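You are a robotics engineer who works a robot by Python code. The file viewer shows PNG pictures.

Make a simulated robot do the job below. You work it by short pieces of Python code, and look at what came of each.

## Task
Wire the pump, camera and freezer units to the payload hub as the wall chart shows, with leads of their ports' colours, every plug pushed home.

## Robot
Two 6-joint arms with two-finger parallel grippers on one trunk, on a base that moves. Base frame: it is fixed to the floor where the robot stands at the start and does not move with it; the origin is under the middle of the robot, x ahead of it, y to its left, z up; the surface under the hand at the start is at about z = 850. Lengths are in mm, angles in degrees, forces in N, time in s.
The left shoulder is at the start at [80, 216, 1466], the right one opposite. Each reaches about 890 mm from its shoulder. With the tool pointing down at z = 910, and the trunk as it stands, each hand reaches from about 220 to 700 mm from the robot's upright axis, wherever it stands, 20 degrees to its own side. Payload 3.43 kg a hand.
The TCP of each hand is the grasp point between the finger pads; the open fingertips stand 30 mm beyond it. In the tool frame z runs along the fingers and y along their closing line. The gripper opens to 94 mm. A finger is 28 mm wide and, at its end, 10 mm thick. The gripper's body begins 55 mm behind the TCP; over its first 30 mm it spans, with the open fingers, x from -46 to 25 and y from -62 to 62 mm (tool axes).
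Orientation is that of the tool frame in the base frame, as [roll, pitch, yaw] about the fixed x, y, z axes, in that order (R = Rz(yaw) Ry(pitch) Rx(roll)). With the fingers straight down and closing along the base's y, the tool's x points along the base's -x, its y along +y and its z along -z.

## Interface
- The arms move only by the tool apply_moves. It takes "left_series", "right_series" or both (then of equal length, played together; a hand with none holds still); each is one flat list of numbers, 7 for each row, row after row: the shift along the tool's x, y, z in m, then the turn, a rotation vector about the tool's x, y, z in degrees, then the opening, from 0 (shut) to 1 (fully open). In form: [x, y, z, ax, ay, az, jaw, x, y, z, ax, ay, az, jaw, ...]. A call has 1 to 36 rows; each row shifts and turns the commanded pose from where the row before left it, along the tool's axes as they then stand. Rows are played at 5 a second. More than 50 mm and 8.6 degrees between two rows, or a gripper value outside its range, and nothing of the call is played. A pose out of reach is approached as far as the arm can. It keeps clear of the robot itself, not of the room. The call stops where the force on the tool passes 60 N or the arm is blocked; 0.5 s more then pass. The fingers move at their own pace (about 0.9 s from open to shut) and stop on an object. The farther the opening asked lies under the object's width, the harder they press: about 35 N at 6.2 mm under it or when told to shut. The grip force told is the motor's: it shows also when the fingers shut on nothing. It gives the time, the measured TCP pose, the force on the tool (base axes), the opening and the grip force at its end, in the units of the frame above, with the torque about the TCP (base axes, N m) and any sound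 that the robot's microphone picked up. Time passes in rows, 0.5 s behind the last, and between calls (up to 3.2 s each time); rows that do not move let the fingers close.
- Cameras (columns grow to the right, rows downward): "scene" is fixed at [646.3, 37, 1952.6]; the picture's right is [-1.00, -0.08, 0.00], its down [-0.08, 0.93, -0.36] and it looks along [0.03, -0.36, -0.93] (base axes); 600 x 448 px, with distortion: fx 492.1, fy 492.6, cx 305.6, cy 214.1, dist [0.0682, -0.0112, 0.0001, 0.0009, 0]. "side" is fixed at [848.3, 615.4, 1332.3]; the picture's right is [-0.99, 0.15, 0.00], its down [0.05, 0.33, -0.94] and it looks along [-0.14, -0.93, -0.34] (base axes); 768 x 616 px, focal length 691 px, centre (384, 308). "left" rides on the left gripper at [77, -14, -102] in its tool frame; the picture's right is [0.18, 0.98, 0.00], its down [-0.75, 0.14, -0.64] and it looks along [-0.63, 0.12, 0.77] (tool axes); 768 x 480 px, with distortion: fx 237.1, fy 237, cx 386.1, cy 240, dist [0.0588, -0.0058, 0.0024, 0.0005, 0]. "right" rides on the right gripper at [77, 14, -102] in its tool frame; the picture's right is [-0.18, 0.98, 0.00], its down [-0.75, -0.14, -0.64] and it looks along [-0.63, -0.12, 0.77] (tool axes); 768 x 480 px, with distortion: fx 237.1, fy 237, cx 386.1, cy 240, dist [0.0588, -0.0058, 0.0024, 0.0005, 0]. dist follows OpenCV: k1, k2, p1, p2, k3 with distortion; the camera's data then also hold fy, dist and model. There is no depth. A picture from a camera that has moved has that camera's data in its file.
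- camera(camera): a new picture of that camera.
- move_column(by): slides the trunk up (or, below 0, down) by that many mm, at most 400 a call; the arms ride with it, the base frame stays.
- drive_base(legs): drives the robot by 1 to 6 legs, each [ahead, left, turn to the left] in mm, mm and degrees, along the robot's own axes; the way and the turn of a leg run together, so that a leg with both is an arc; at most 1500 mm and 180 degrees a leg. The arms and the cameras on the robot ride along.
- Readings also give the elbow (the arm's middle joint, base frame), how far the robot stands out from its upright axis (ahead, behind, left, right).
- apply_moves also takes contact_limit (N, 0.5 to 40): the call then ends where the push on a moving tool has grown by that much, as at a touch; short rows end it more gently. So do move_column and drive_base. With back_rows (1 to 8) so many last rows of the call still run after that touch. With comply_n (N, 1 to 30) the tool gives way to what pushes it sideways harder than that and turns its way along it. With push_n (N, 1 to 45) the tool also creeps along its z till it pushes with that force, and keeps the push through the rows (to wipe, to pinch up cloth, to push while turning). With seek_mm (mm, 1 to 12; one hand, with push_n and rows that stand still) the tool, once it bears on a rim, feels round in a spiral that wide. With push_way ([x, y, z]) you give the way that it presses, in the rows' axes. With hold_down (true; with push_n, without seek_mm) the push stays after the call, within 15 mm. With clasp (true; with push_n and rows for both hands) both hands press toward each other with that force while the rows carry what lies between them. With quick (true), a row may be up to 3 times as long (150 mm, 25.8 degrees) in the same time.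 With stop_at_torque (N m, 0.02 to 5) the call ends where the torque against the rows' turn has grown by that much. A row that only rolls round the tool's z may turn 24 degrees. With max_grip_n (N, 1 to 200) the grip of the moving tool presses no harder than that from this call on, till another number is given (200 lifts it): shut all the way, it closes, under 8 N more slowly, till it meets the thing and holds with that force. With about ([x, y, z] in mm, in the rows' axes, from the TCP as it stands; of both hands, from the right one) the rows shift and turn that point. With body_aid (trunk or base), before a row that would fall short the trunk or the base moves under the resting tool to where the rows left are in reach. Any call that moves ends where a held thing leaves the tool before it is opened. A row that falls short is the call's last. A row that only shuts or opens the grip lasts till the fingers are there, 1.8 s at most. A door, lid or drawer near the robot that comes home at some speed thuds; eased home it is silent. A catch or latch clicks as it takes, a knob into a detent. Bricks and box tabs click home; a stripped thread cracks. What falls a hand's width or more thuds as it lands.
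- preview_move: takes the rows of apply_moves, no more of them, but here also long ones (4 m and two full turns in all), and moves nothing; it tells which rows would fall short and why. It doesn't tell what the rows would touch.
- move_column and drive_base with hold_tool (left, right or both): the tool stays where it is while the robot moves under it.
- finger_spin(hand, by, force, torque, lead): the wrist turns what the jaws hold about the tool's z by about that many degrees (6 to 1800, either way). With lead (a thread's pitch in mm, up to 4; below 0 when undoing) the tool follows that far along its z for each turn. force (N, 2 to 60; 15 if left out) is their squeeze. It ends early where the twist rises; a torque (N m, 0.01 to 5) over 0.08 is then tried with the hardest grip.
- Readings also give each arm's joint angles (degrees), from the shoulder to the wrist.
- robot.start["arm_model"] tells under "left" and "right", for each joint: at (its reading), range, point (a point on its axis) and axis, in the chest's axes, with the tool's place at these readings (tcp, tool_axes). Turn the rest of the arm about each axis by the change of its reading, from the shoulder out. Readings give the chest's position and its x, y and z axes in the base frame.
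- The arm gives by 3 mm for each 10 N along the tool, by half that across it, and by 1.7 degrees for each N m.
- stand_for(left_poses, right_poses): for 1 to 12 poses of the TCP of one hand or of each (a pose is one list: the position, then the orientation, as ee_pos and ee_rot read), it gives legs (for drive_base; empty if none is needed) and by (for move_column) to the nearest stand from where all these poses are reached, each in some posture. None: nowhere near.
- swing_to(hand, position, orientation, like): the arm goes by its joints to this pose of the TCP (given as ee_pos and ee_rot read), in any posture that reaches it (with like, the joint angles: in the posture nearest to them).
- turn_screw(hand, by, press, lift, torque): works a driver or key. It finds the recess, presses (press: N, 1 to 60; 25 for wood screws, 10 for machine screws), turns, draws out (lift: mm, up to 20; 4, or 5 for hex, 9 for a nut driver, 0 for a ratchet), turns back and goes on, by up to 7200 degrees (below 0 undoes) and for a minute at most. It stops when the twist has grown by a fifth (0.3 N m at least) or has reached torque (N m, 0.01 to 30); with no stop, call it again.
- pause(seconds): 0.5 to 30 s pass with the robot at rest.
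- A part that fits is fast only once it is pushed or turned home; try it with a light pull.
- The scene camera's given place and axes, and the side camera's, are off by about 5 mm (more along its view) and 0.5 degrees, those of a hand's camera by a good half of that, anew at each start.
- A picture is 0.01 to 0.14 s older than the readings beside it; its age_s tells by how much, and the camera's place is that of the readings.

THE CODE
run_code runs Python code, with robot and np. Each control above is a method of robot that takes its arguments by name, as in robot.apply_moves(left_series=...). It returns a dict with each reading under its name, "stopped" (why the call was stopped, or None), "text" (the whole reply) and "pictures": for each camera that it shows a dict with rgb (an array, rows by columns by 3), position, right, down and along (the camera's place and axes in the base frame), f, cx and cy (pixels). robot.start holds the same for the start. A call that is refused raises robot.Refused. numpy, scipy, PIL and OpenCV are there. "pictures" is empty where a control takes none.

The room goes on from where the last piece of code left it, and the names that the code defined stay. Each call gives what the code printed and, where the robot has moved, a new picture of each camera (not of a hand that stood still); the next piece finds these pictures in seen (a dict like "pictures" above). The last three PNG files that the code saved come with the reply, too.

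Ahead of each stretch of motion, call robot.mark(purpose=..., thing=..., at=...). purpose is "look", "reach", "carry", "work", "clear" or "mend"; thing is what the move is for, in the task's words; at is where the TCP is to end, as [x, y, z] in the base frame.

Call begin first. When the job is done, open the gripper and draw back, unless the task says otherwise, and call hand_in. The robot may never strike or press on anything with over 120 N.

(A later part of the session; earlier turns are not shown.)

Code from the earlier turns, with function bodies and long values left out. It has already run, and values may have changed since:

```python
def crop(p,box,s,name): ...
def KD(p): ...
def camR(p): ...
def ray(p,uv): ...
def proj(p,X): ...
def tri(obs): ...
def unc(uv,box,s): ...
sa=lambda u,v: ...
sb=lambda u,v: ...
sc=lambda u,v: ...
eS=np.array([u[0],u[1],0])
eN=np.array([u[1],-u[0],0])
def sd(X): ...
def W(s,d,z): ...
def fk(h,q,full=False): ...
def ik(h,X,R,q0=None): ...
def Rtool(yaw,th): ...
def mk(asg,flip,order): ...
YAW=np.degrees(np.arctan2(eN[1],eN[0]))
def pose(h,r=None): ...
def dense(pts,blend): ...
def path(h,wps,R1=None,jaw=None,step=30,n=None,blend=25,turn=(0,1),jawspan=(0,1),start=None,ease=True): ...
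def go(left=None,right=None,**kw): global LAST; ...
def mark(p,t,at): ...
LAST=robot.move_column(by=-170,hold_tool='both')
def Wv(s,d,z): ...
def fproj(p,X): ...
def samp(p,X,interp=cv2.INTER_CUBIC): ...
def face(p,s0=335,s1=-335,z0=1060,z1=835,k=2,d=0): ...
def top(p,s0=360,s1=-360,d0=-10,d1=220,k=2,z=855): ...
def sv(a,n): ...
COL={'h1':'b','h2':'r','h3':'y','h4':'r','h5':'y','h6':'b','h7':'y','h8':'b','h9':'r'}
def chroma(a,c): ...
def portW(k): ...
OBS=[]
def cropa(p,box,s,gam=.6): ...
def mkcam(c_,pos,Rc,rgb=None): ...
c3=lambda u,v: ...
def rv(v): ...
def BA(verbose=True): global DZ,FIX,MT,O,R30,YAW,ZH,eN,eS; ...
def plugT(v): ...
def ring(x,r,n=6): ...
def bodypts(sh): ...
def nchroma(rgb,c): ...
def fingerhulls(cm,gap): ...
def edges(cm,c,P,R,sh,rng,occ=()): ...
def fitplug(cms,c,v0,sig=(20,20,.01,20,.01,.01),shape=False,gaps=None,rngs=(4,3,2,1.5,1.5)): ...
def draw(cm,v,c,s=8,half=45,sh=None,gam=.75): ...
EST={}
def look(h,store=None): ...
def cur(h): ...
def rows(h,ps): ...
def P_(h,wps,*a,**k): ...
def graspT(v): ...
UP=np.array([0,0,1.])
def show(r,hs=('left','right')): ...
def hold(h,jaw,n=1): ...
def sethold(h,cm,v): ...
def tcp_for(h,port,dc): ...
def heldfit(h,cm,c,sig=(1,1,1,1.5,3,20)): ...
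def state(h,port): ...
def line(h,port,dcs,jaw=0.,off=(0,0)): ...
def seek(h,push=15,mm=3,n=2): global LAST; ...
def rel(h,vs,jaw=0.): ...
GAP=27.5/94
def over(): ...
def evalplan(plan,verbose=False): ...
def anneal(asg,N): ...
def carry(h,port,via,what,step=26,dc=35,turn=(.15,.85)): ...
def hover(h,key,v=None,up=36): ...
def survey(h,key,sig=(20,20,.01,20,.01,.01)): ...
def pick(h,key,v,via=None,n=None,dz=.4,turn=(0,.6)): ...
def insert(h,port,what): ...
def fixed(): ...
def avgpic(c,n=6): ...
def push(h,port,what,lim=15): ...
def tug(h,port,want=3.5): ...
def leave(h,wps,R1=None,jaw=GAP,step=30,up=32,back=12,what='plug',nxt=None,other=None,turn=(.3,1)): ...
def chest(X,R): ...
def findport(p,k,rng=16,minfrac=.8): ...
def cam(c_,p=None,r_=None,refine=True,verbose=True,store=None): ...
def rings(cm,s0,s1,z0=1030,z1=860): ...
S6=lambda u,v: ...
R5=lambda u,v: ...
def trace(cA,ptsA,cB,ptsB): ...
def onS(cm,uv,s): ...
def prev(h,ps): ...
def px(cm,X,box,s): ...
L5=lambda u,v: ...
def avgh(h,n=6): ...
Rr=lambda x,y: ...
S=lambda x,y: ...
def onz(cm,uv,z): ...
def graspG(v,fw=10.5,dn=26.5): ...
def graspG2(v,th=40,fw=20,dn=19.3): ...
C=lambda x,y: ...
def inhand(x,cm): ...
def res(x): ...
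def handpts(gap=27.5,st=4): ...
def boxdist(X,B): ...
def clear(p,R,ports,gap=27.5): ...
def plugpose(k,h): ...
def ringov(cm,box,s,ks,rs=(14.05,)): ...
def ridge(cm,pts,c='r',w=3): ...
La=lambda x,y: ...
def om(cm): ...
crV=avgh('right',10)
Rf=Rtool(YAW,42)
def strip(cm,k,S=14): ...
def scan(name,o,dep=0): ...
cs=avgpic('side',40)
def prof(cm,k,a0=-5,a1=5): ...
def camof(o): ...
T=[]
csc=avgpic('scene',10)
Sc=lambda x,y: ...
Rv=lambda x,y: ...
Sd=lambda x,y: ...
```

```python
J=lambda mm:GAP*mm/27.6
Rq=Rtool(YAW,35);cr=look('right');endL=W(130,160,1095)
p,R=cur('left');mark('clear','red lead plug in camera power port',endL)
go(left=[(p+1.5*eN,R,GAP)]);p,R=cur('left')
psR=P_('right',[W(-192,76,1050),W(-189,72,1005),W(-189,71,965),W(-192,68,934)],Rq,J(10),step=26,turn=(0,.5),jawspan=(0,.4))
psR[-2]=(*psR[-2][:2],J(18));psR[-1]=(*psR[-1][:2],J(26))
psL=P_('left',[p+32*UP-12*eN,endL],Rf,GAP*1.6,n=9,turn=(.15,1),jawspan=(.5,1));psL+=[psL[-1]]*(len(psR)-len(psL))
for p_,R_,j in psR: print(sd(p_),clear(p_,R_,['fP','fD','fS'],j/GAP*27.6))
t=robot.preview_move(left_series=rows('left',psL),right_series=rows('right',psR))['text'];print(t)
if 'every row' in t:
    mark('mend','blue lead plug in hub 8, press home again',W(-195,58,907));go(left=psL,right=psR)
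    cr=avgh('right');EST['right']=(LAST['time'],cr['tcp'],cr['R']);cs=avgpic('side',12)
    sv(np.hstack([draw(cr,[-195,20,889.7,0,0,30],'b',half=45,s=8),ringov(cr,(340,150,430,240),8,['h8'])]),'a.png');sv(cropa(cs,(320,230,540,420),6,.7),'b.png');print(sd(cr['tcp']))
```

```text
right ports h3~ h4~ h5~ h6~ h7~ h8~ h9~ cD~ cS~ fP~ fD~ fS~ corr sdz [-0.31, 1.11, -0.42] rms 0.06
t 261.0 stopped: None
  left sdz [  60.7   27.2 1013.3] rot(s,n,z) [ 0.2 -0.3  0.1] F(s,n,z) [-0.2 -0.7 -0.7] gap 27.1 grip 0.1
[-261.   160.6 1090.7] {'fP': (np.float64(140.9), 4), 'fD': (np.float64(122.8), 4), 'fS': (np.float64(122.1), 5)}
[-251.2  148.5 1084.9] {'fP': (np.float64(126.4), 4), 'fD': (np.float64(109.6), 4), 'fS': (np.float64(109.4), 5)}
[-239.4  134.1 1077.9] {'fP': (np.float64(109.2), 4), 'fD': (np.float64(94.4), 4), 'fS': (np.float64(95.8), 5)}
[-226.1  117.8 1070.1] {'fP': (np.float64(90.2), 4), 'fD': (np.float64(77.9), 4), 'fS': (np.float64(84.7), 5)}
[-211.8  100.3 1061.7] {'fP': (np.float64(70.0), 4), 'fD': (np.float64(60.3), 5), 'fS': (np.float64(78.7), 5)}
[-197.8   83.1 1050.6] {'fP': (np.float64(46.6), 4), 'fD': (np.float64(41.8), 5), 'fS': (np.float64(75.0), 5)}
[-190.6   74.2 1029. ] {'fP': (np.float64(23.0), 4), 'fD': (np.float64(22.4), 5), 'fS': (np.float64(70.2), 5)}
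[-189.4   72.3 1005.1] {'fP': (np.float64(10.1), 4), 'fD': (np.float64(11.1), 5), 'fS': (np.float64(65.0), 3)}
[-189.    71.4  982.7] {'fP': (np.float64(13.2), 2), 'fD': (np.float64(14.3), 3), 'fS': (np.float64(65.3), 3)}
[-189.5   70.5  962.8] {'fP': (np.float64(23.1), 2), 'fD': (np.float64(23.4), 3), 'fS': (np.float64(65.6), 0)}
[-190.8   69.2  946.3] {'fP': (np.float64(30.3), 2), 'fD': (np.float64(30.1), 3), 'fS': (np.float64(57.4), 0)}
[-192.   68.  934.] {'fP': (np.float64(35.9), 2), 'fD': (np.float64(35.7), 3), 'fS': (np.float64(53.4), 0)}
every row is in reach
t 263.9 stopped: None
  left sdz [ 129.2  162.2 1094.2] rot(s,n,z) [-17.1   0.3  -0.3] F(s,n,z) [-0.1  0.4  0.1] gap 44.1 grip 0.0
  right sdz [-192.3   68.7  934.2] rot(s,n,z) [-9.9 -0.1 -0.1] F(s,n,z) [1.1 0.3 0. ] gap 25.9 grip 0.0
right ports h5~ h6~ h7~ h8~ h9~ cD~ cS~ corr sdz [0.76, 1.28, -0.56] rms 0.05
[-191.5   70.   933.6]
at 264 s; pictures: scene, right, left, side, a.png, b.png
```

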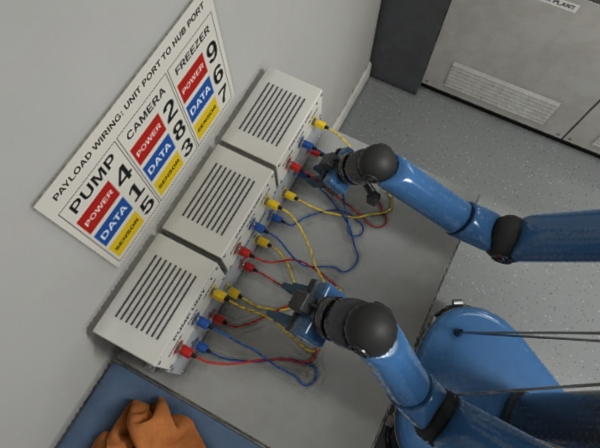

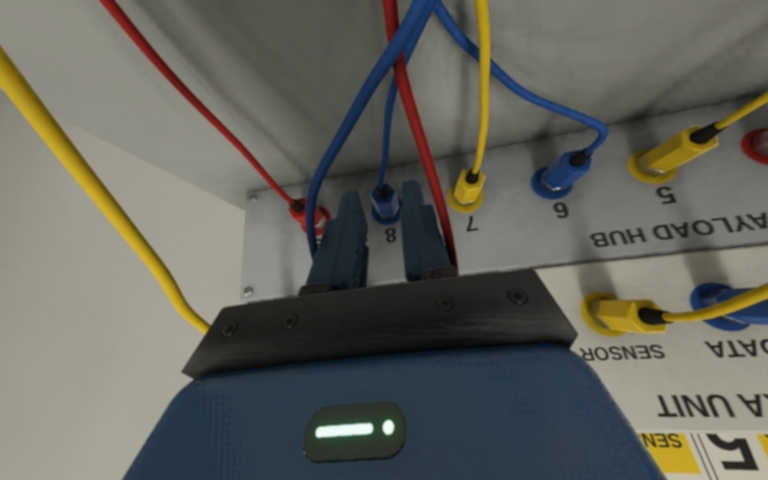

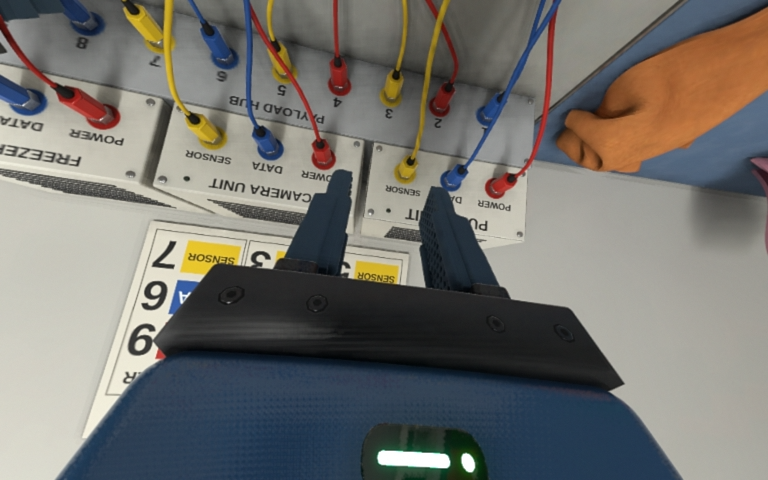

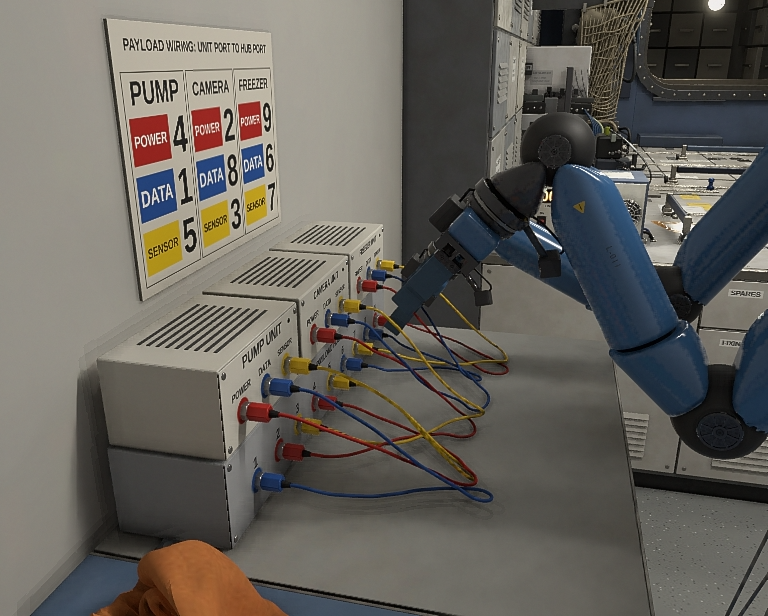

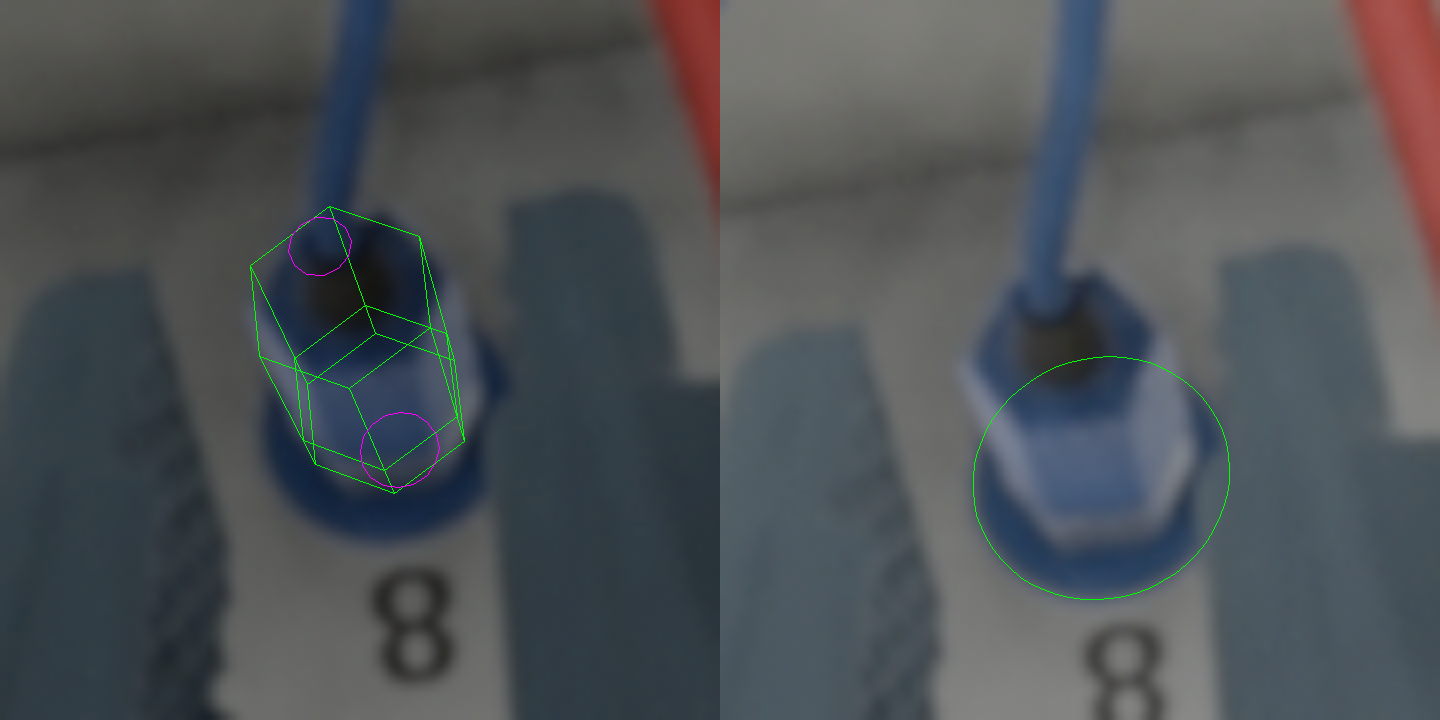

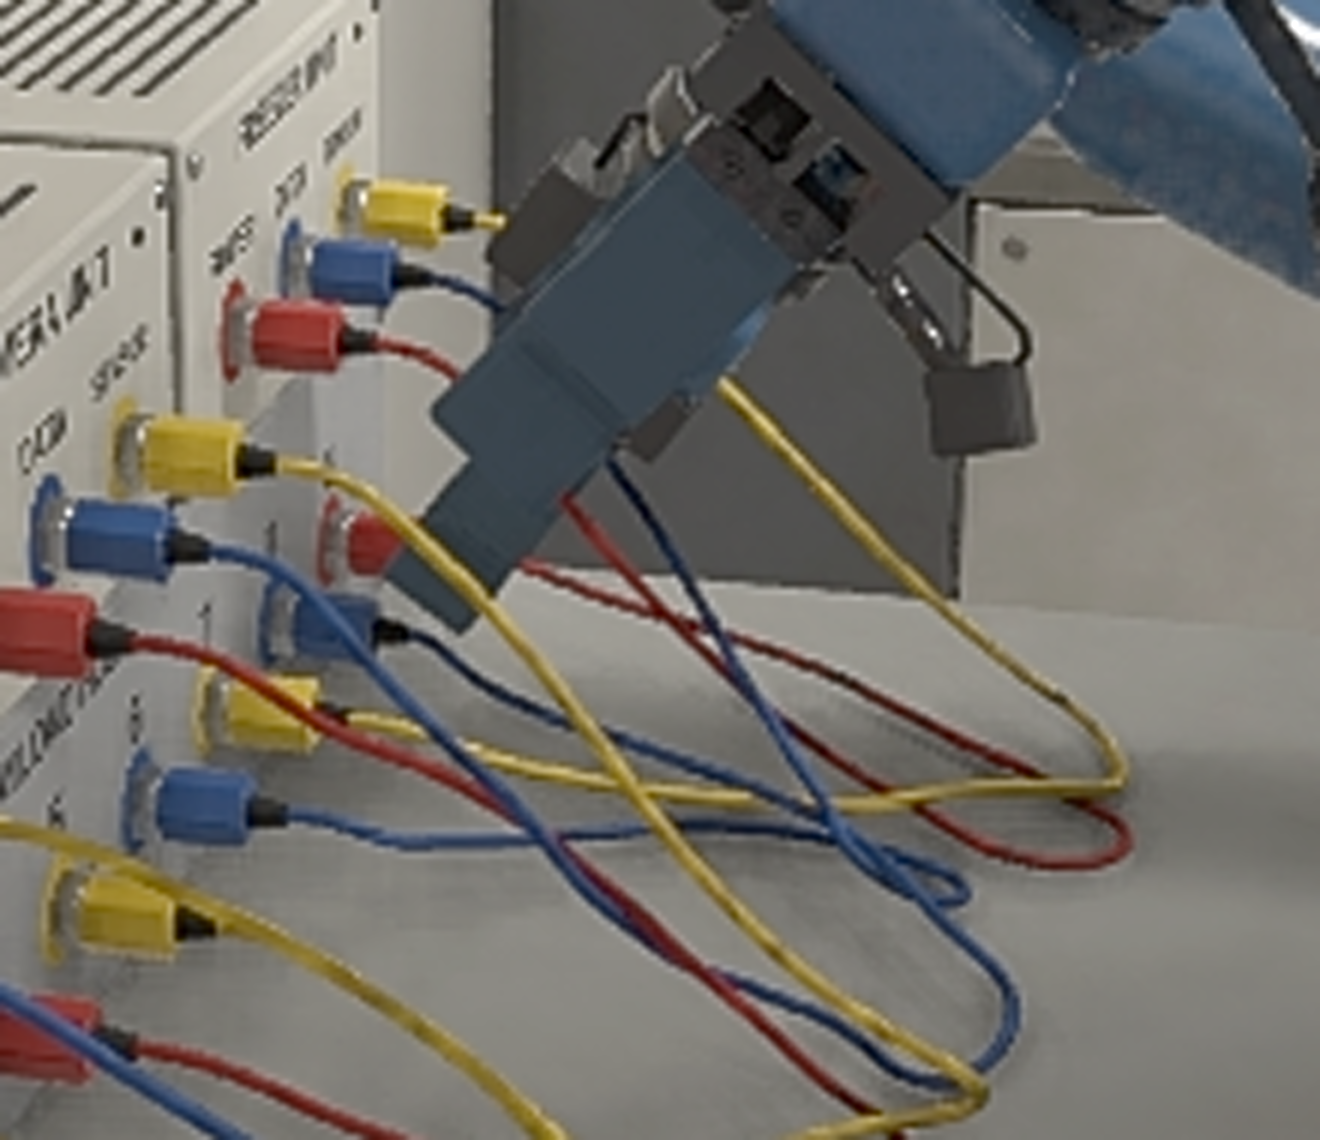

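```python
go(right=[(W(-193,67,922),Rq,J(24)),(W(-194,65,911),Rq,J(22)),(W(-194.6,64.5,906.7),Rq,J(15)),(W(-194.6,64.5,906.7),Rq,J(10.5))])
cr=look('right');print(sd(cr['tcp']));sv(cropa(cr,(340,160,430,250),8,.55),'a.png')
if np.linalg.norm(LAST['right_force'])<4:
    mark('work','blue lead plug in hub 8, press home',W(-194.6,57.5,906.7))
    go(right=[(W(-194.6,d_,906.7),Rq,J(10.5)) for d_ in (62,60,58,56,54,52,50.5,49)],contact_limit=12)
    cr=avgh('right');EST['right']=(LAST['time'],cr['tcp'],cr['R']);print(sd(cr['tcp']));sv(cropa(cr,(340,160,430,250),8,.55),'b.png')
    cs=avgpic('side',20);sv(cropa(cs,(320,230,540,420),6,.7),'c.png')
```

```text
t 265.1 stopped: None
  right sdz [-195.1   64.   906.8] rot(s,n,z) [-10.4   0.1  -0.2] F(s,n,z) [-0.1 -0.6  0.2] gap 11.0 grip 0.2
right ports h5~ h6~ h7~ cD~ cS~ corr sdz [0.24, 0.8, -0.83] rms 0.09
[-194.8   64.8  906. ]
t 266.6 stopped: stopped in row 5 (right hand): the force on the tool changed by as much as was asked; the commanded pose now lies on the row's line, as far along as the tool got
  right sdz [-194.2   60.5  906.4] rot(s,n,z) [-9.4 -0.   0.6] F(s,n,z) [ 0.4 -3.3 -1.5] gap 11.0 grip 0.5
   ["stopped in row 5 (right hand): the force on the tool changed by as much as was asked; the commanded pose now lies on the row's line, as far along as the tool got"]
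right ports h5~ h6~ h7~ h9~ cS~ corr sdz [-0.17, 0.53, -0.32] rms 0.07
[-194.3   61.   906.1]
at 267 s; pictures: scene, right, side, a.png, b.png, c.png
```

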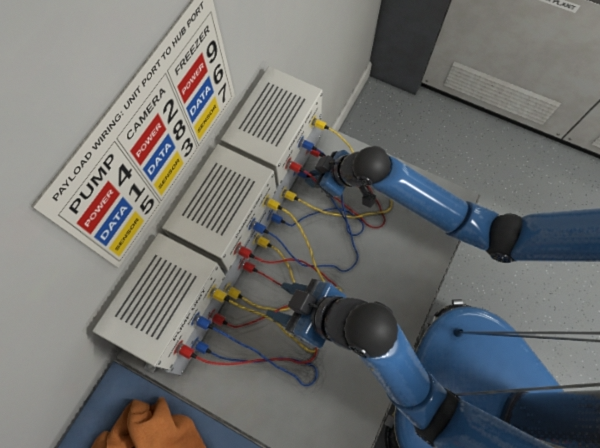

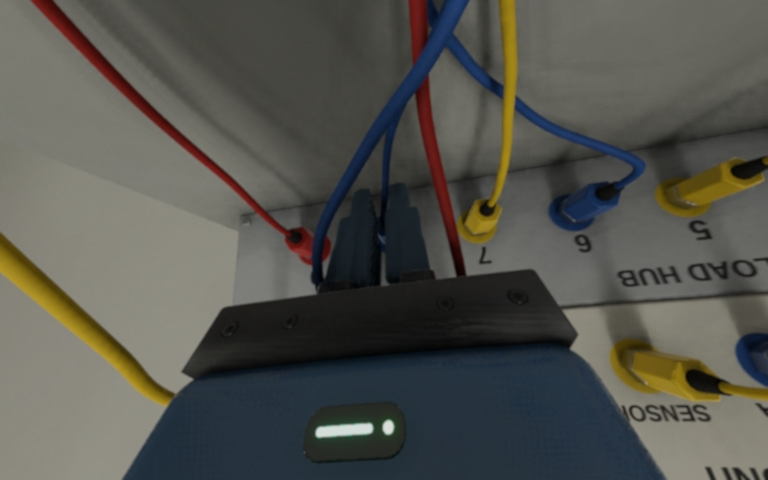

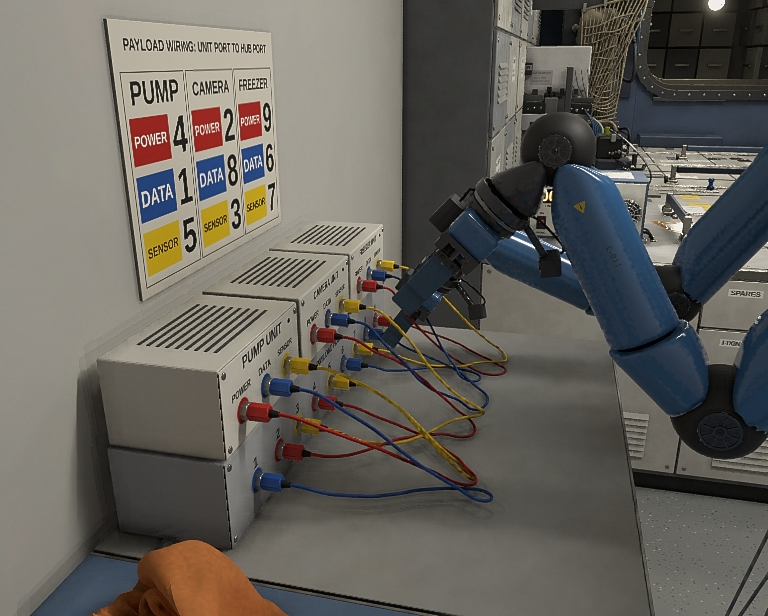

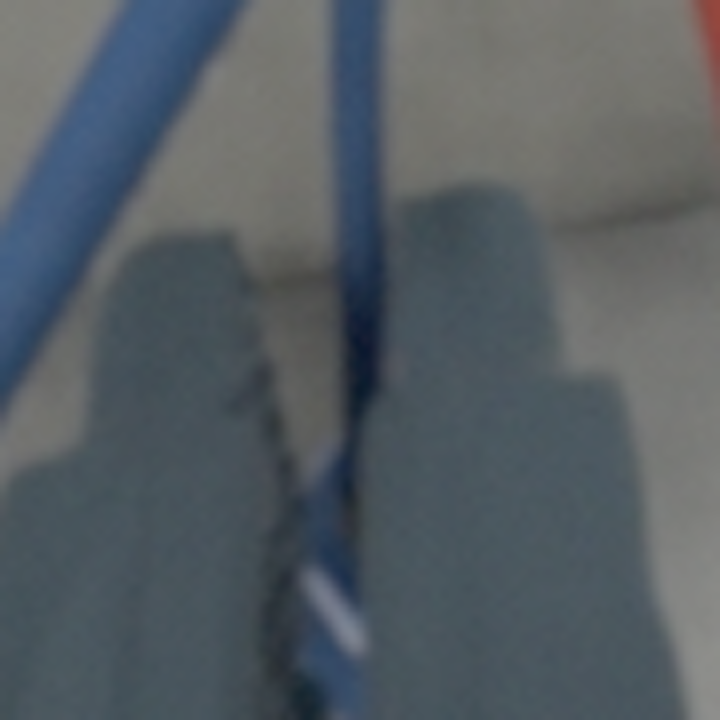

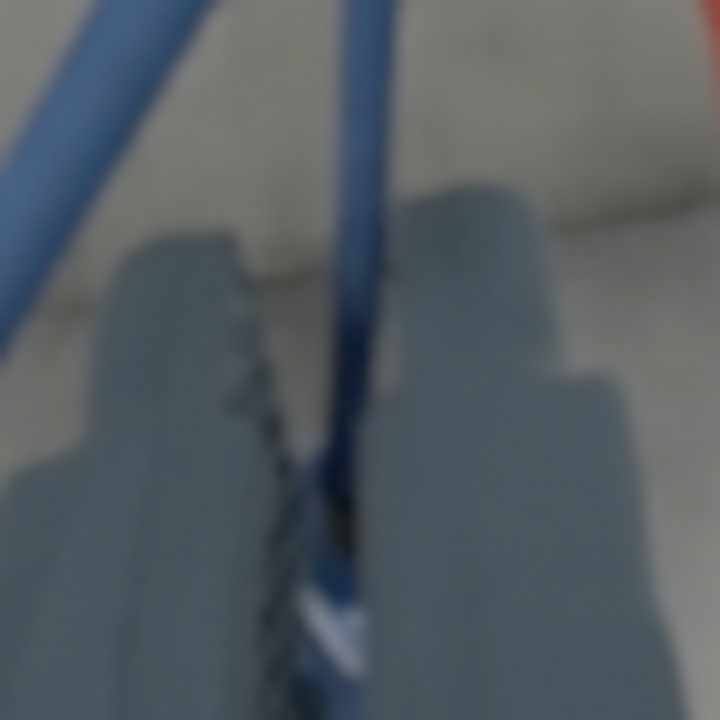

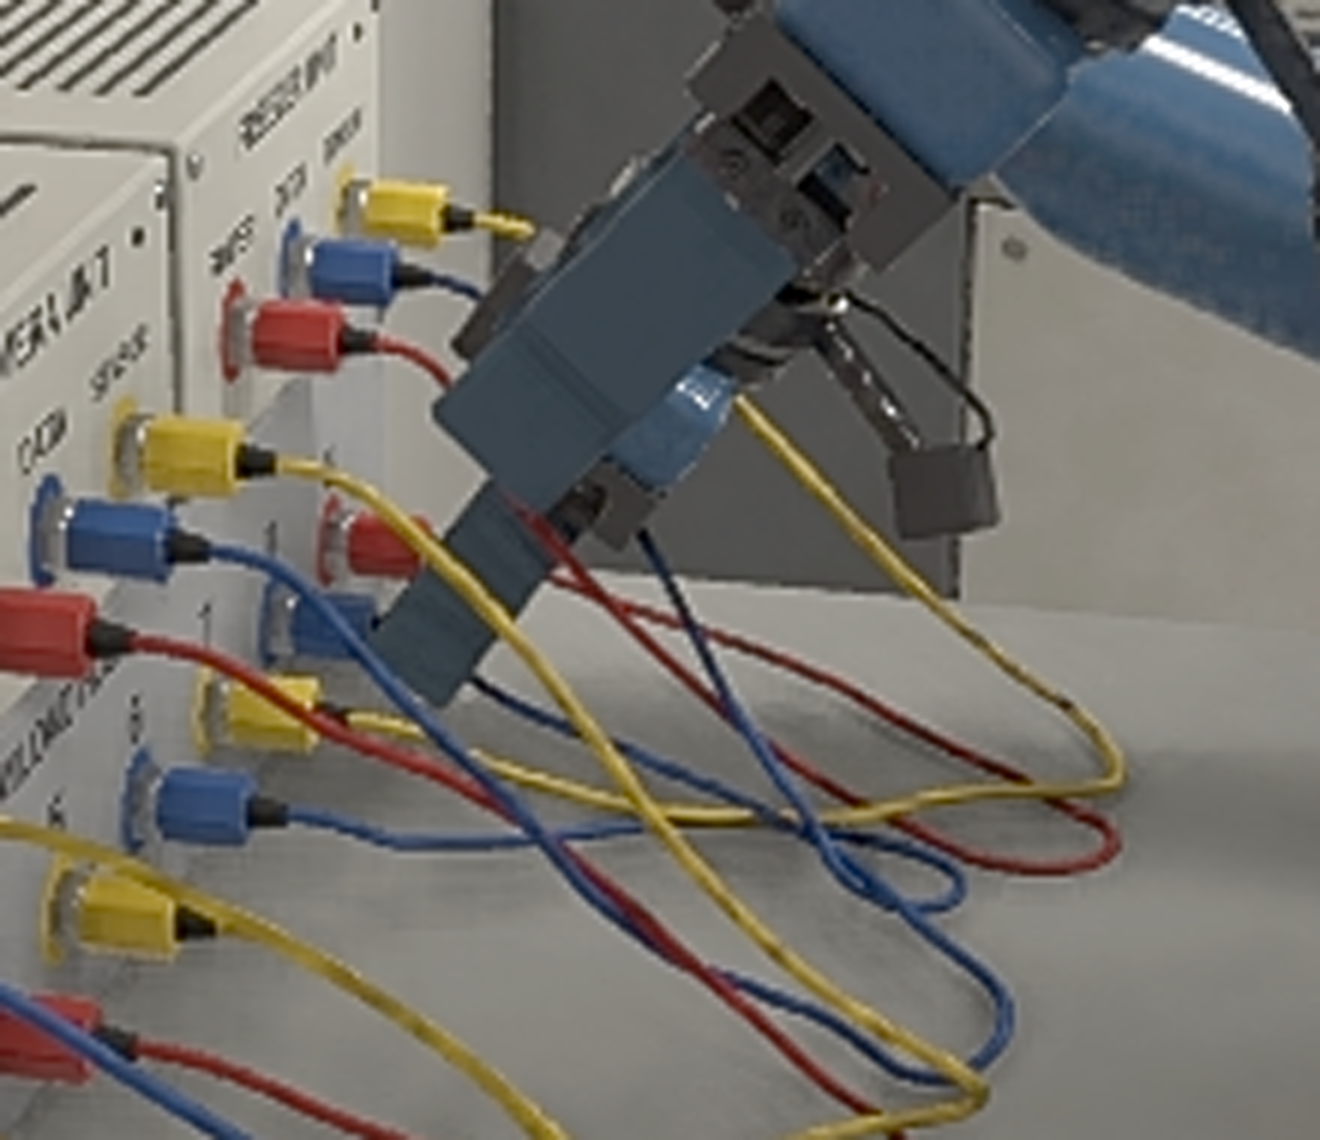

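```python
import inspect
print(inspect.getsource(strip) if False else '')
cs=avgpic('side',6)
ims=[strip(cs,k,9) for k in ['h6','h7','h8','h9']]
print([i.shape for i in ims])
sv(np.vstack(ims),'a.png')
print(cur('right'))
print(sd(cur('right')[0]))
```

```text
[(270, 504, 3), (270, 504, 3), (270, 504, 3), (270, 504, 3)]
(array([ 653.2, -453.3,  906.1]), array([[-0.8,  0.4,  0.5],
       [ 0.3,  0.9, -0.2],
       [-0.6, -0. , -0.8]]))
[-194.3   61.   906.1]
at 267 s; pictures: a.png
```

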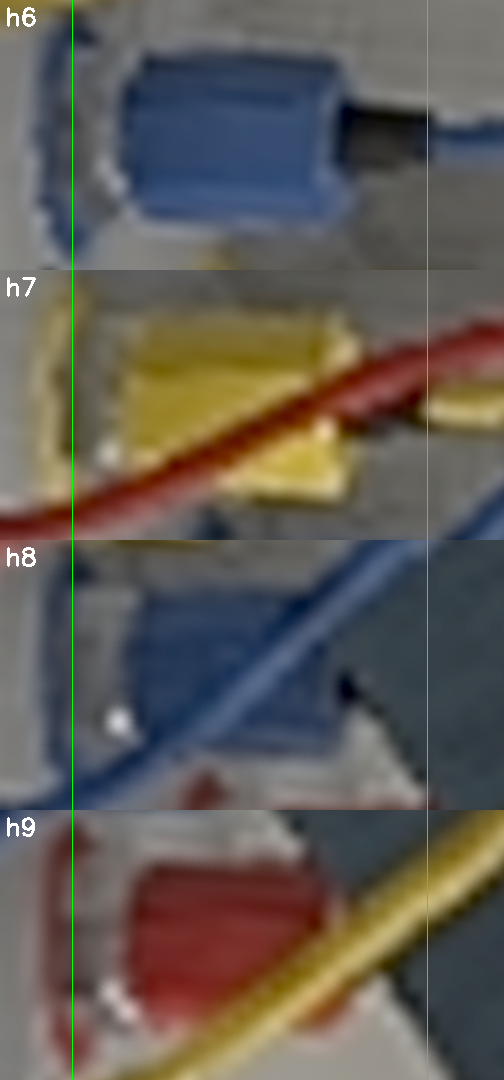

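```python
sv(cs['rgb'],'a.png')
sc=avgpic('scene',4); sv(sc['rgb'],'b.png')
sv(look('right')['rgb'],'c.png')
```

```text
right ports h5~ h6~ h7~ h9~ cS~ corr sdz [-0.16, 0.53, -0.32] rms 0.08
at 267 s; pictures: a.png, b.png, c.png
```

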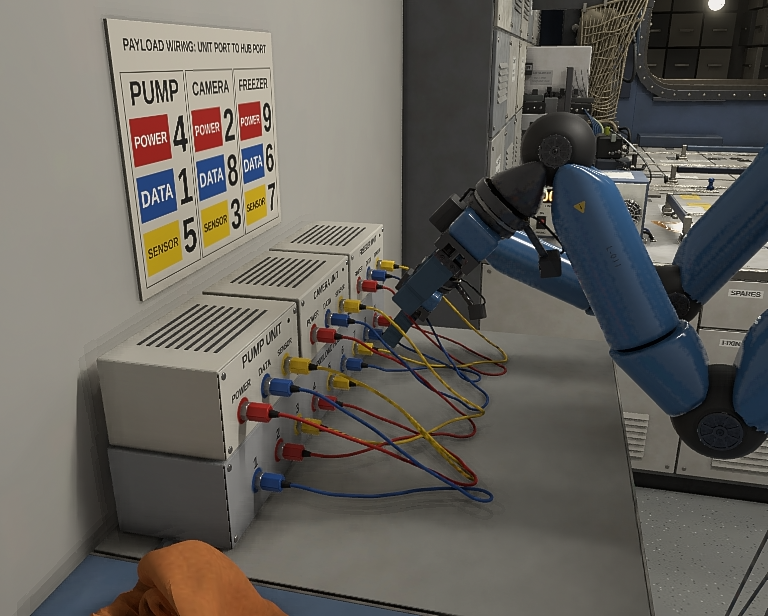

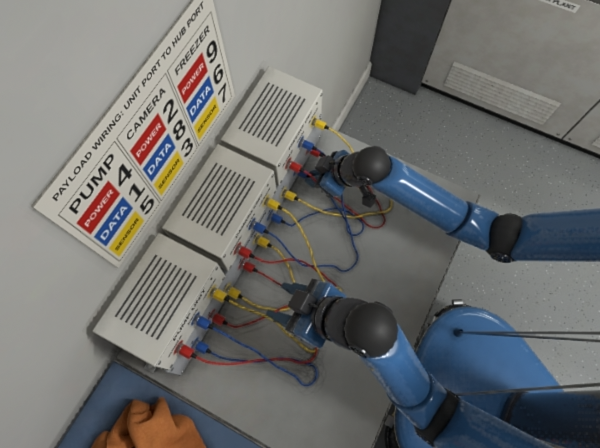

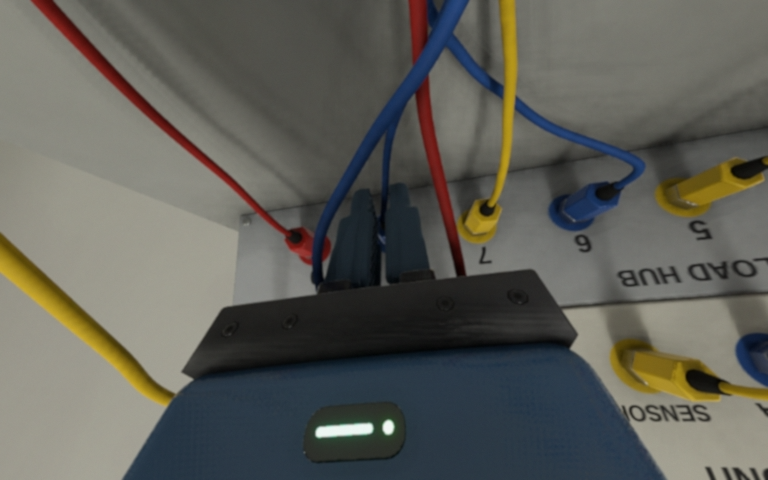

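```python
from scipy.spatial.transform import Rotation as Ro, Slerp
sl=Slerp([0,1],Ro.from_matrix([Rq,Rf]))
Rm=lambda t: sl(t).as_matrix()
ps=[(W(-194.3,65,906.5),Rq,J(18)),(W(-194,67,910),Rq,J(20)),(W(-193,67.5,921),Rq,J(20)),(W(-192,68,934),Rq,J(16)),(W(-190.5,69.5,948),Rq,J(12)),(W(-189,71,965),Rq,J(10)),
(W(-189,71.5,985),Rq,J(10)),(W(-189,72,1005),Rq,J(10)),(W(-190,75,1028),Rm(.15),J(10)),(W(-192,80,1050),Rm(.3),J(10)),
(W(-205,97,1069),Rm(.5),J(18)),(W(-225,121,1083),Rm(.7),J(30)),(W(-247,146,1091),Rm(.87),GAP*1.6),(W(-268,170,1095),Rf,GAP*1.6)]
mark('clear','hub port 8 plug',ps[-1][0])
r=go(right=ps)
cs=avgpic('side',6)
sv(np.vstack([strip(cs,k,9) for k in ['h6','h7','h8','h9']]),'a.png')
sv(np.vstack([strip(cs,k,9) for k in ['fP','fD','fS','cP']]),'b.png')
```

```text
t 270.0 stopped: None
  right sdz [-265.7  169.2 1095.2] rot(s,n,z) [-17.1   0.   -0.3] F(s,n,z) [-0.8 -0.1 -0.1] gap 44.3 grip 0.1
at 270 s; pictures: scene, right, side, a.png, b.png
```

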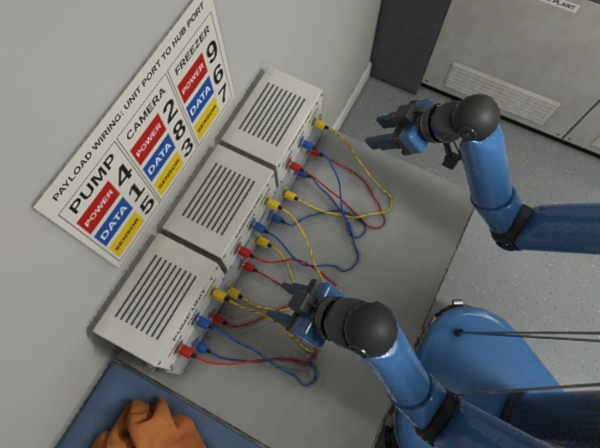

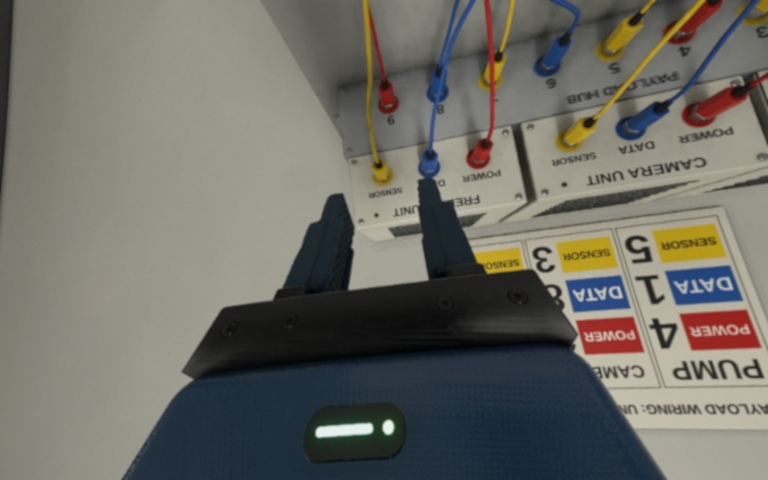

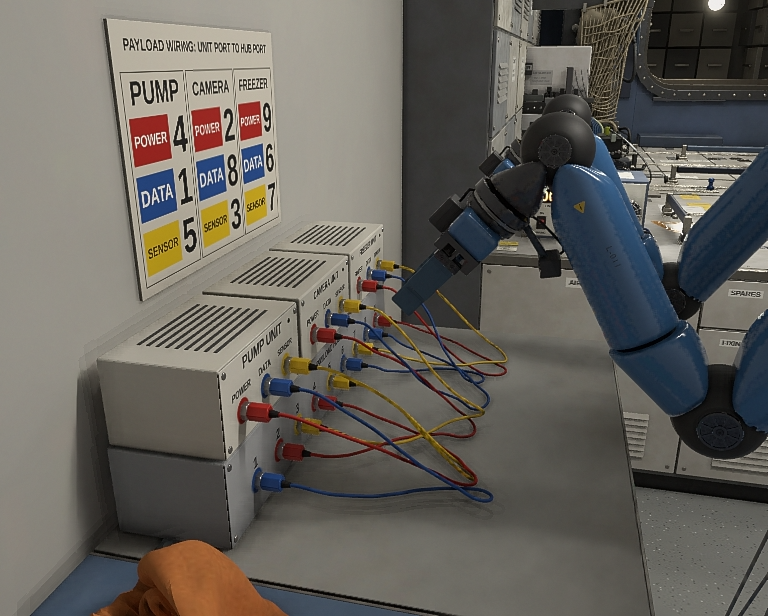

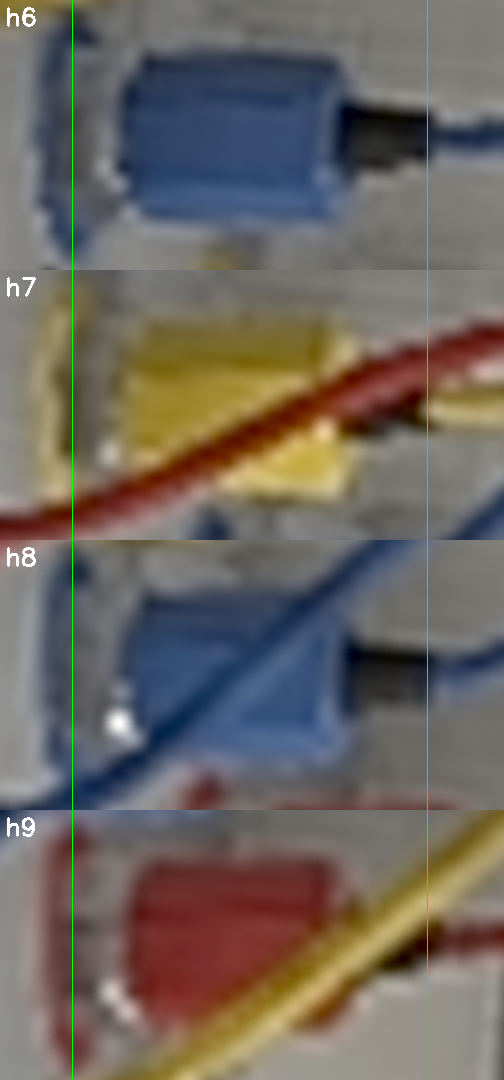

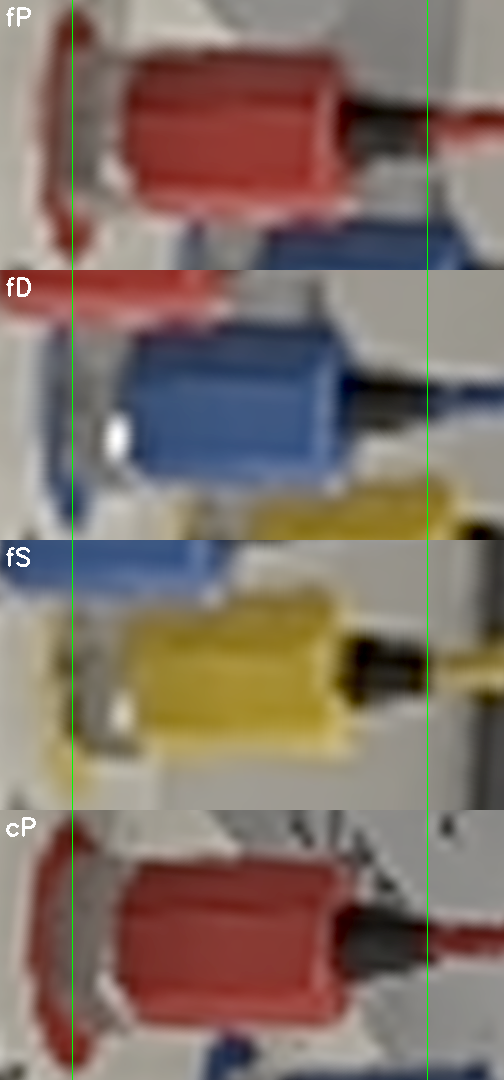

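```python
cs=avgpic('side',8)
ks=['h1','h2','h3','h4','h5','h6','h7','h8','h9','pP','pD','pS','cP','cD','cS','fP','fD','fS']
ims=[strip(cs,k,6) for k in ks]
sv(np.hstack([np.vstack(ims[i*6:(i+1)*6]) for i in range(3)]),'a.png')
sc=avgpic('scene',8)
import cv2
sv(cv2.resize(sc['rgb'][100:400,160:420],None,fx=3.5,fy=3.5,interpolation=cv2.INTER_CUBIC),'b.png')
sv(cv2.resize(cs['rgb'][240:530,220:530],None,fx=3.5,fy=3.5,interpolation=cv2.INTER_CUBIC),'c.png')
```

```text
at 270 s; pictures: a.png, b.png, c.png
```

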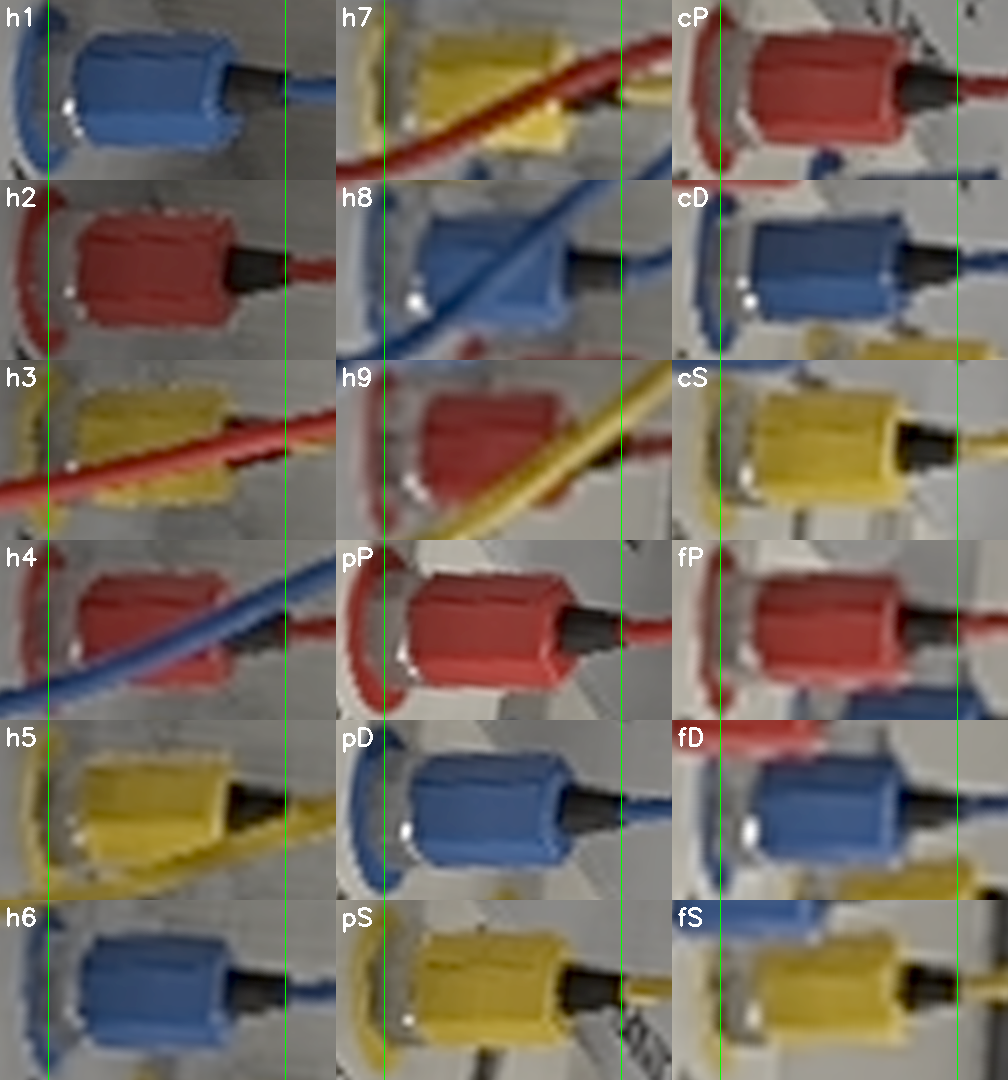

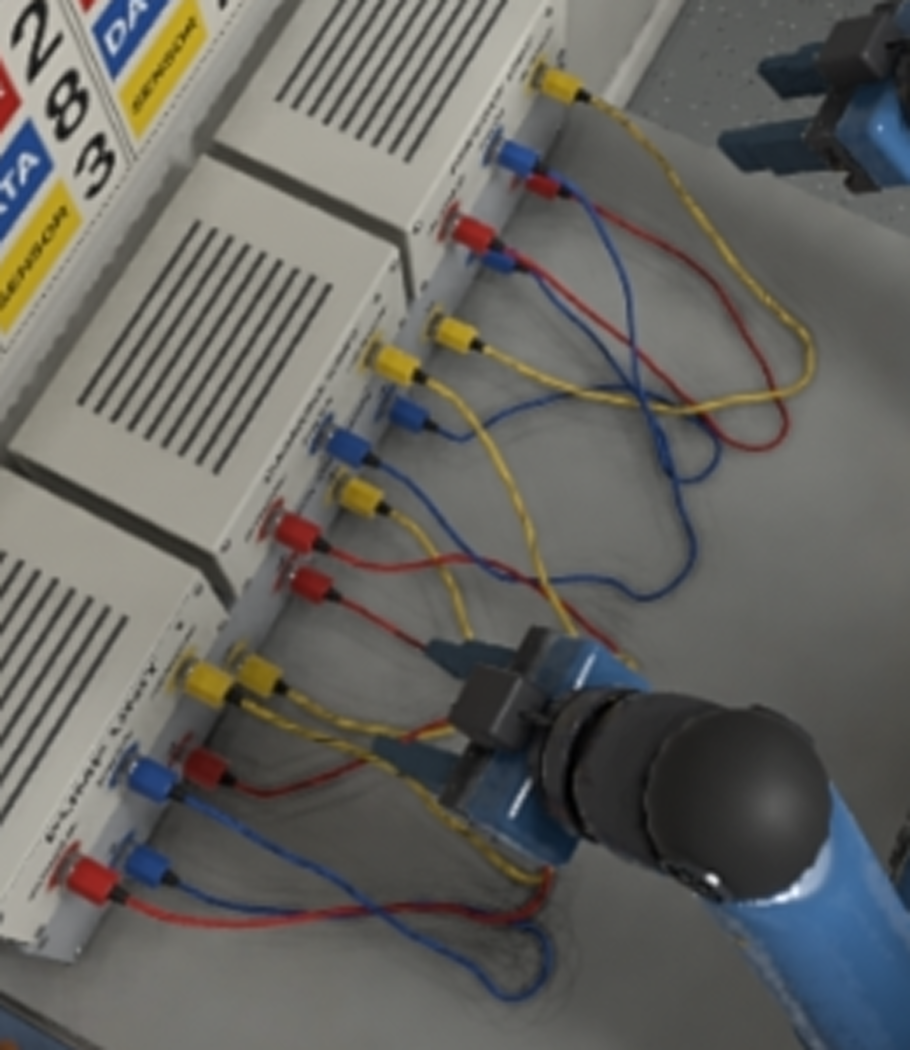

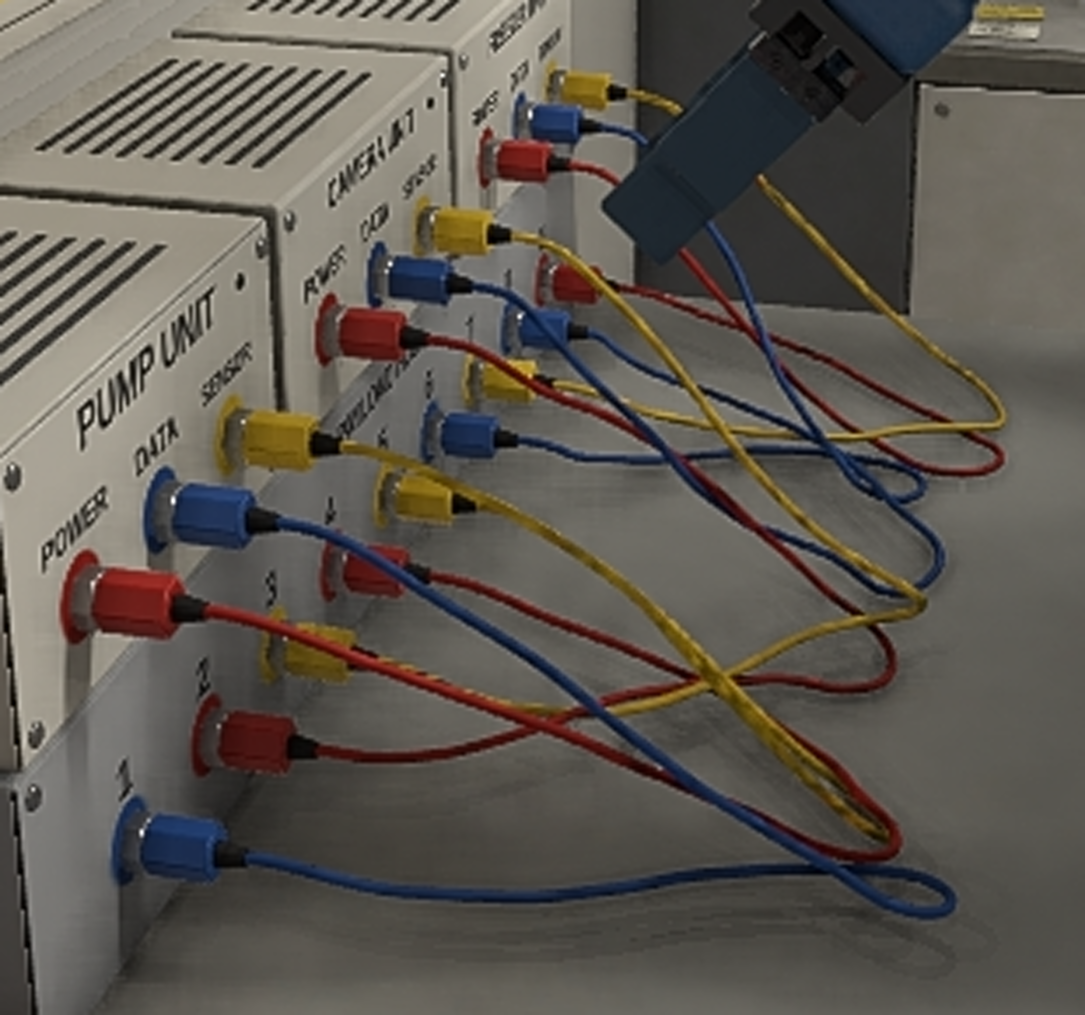

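Request:
hand_in()

```text
Handed in.
```

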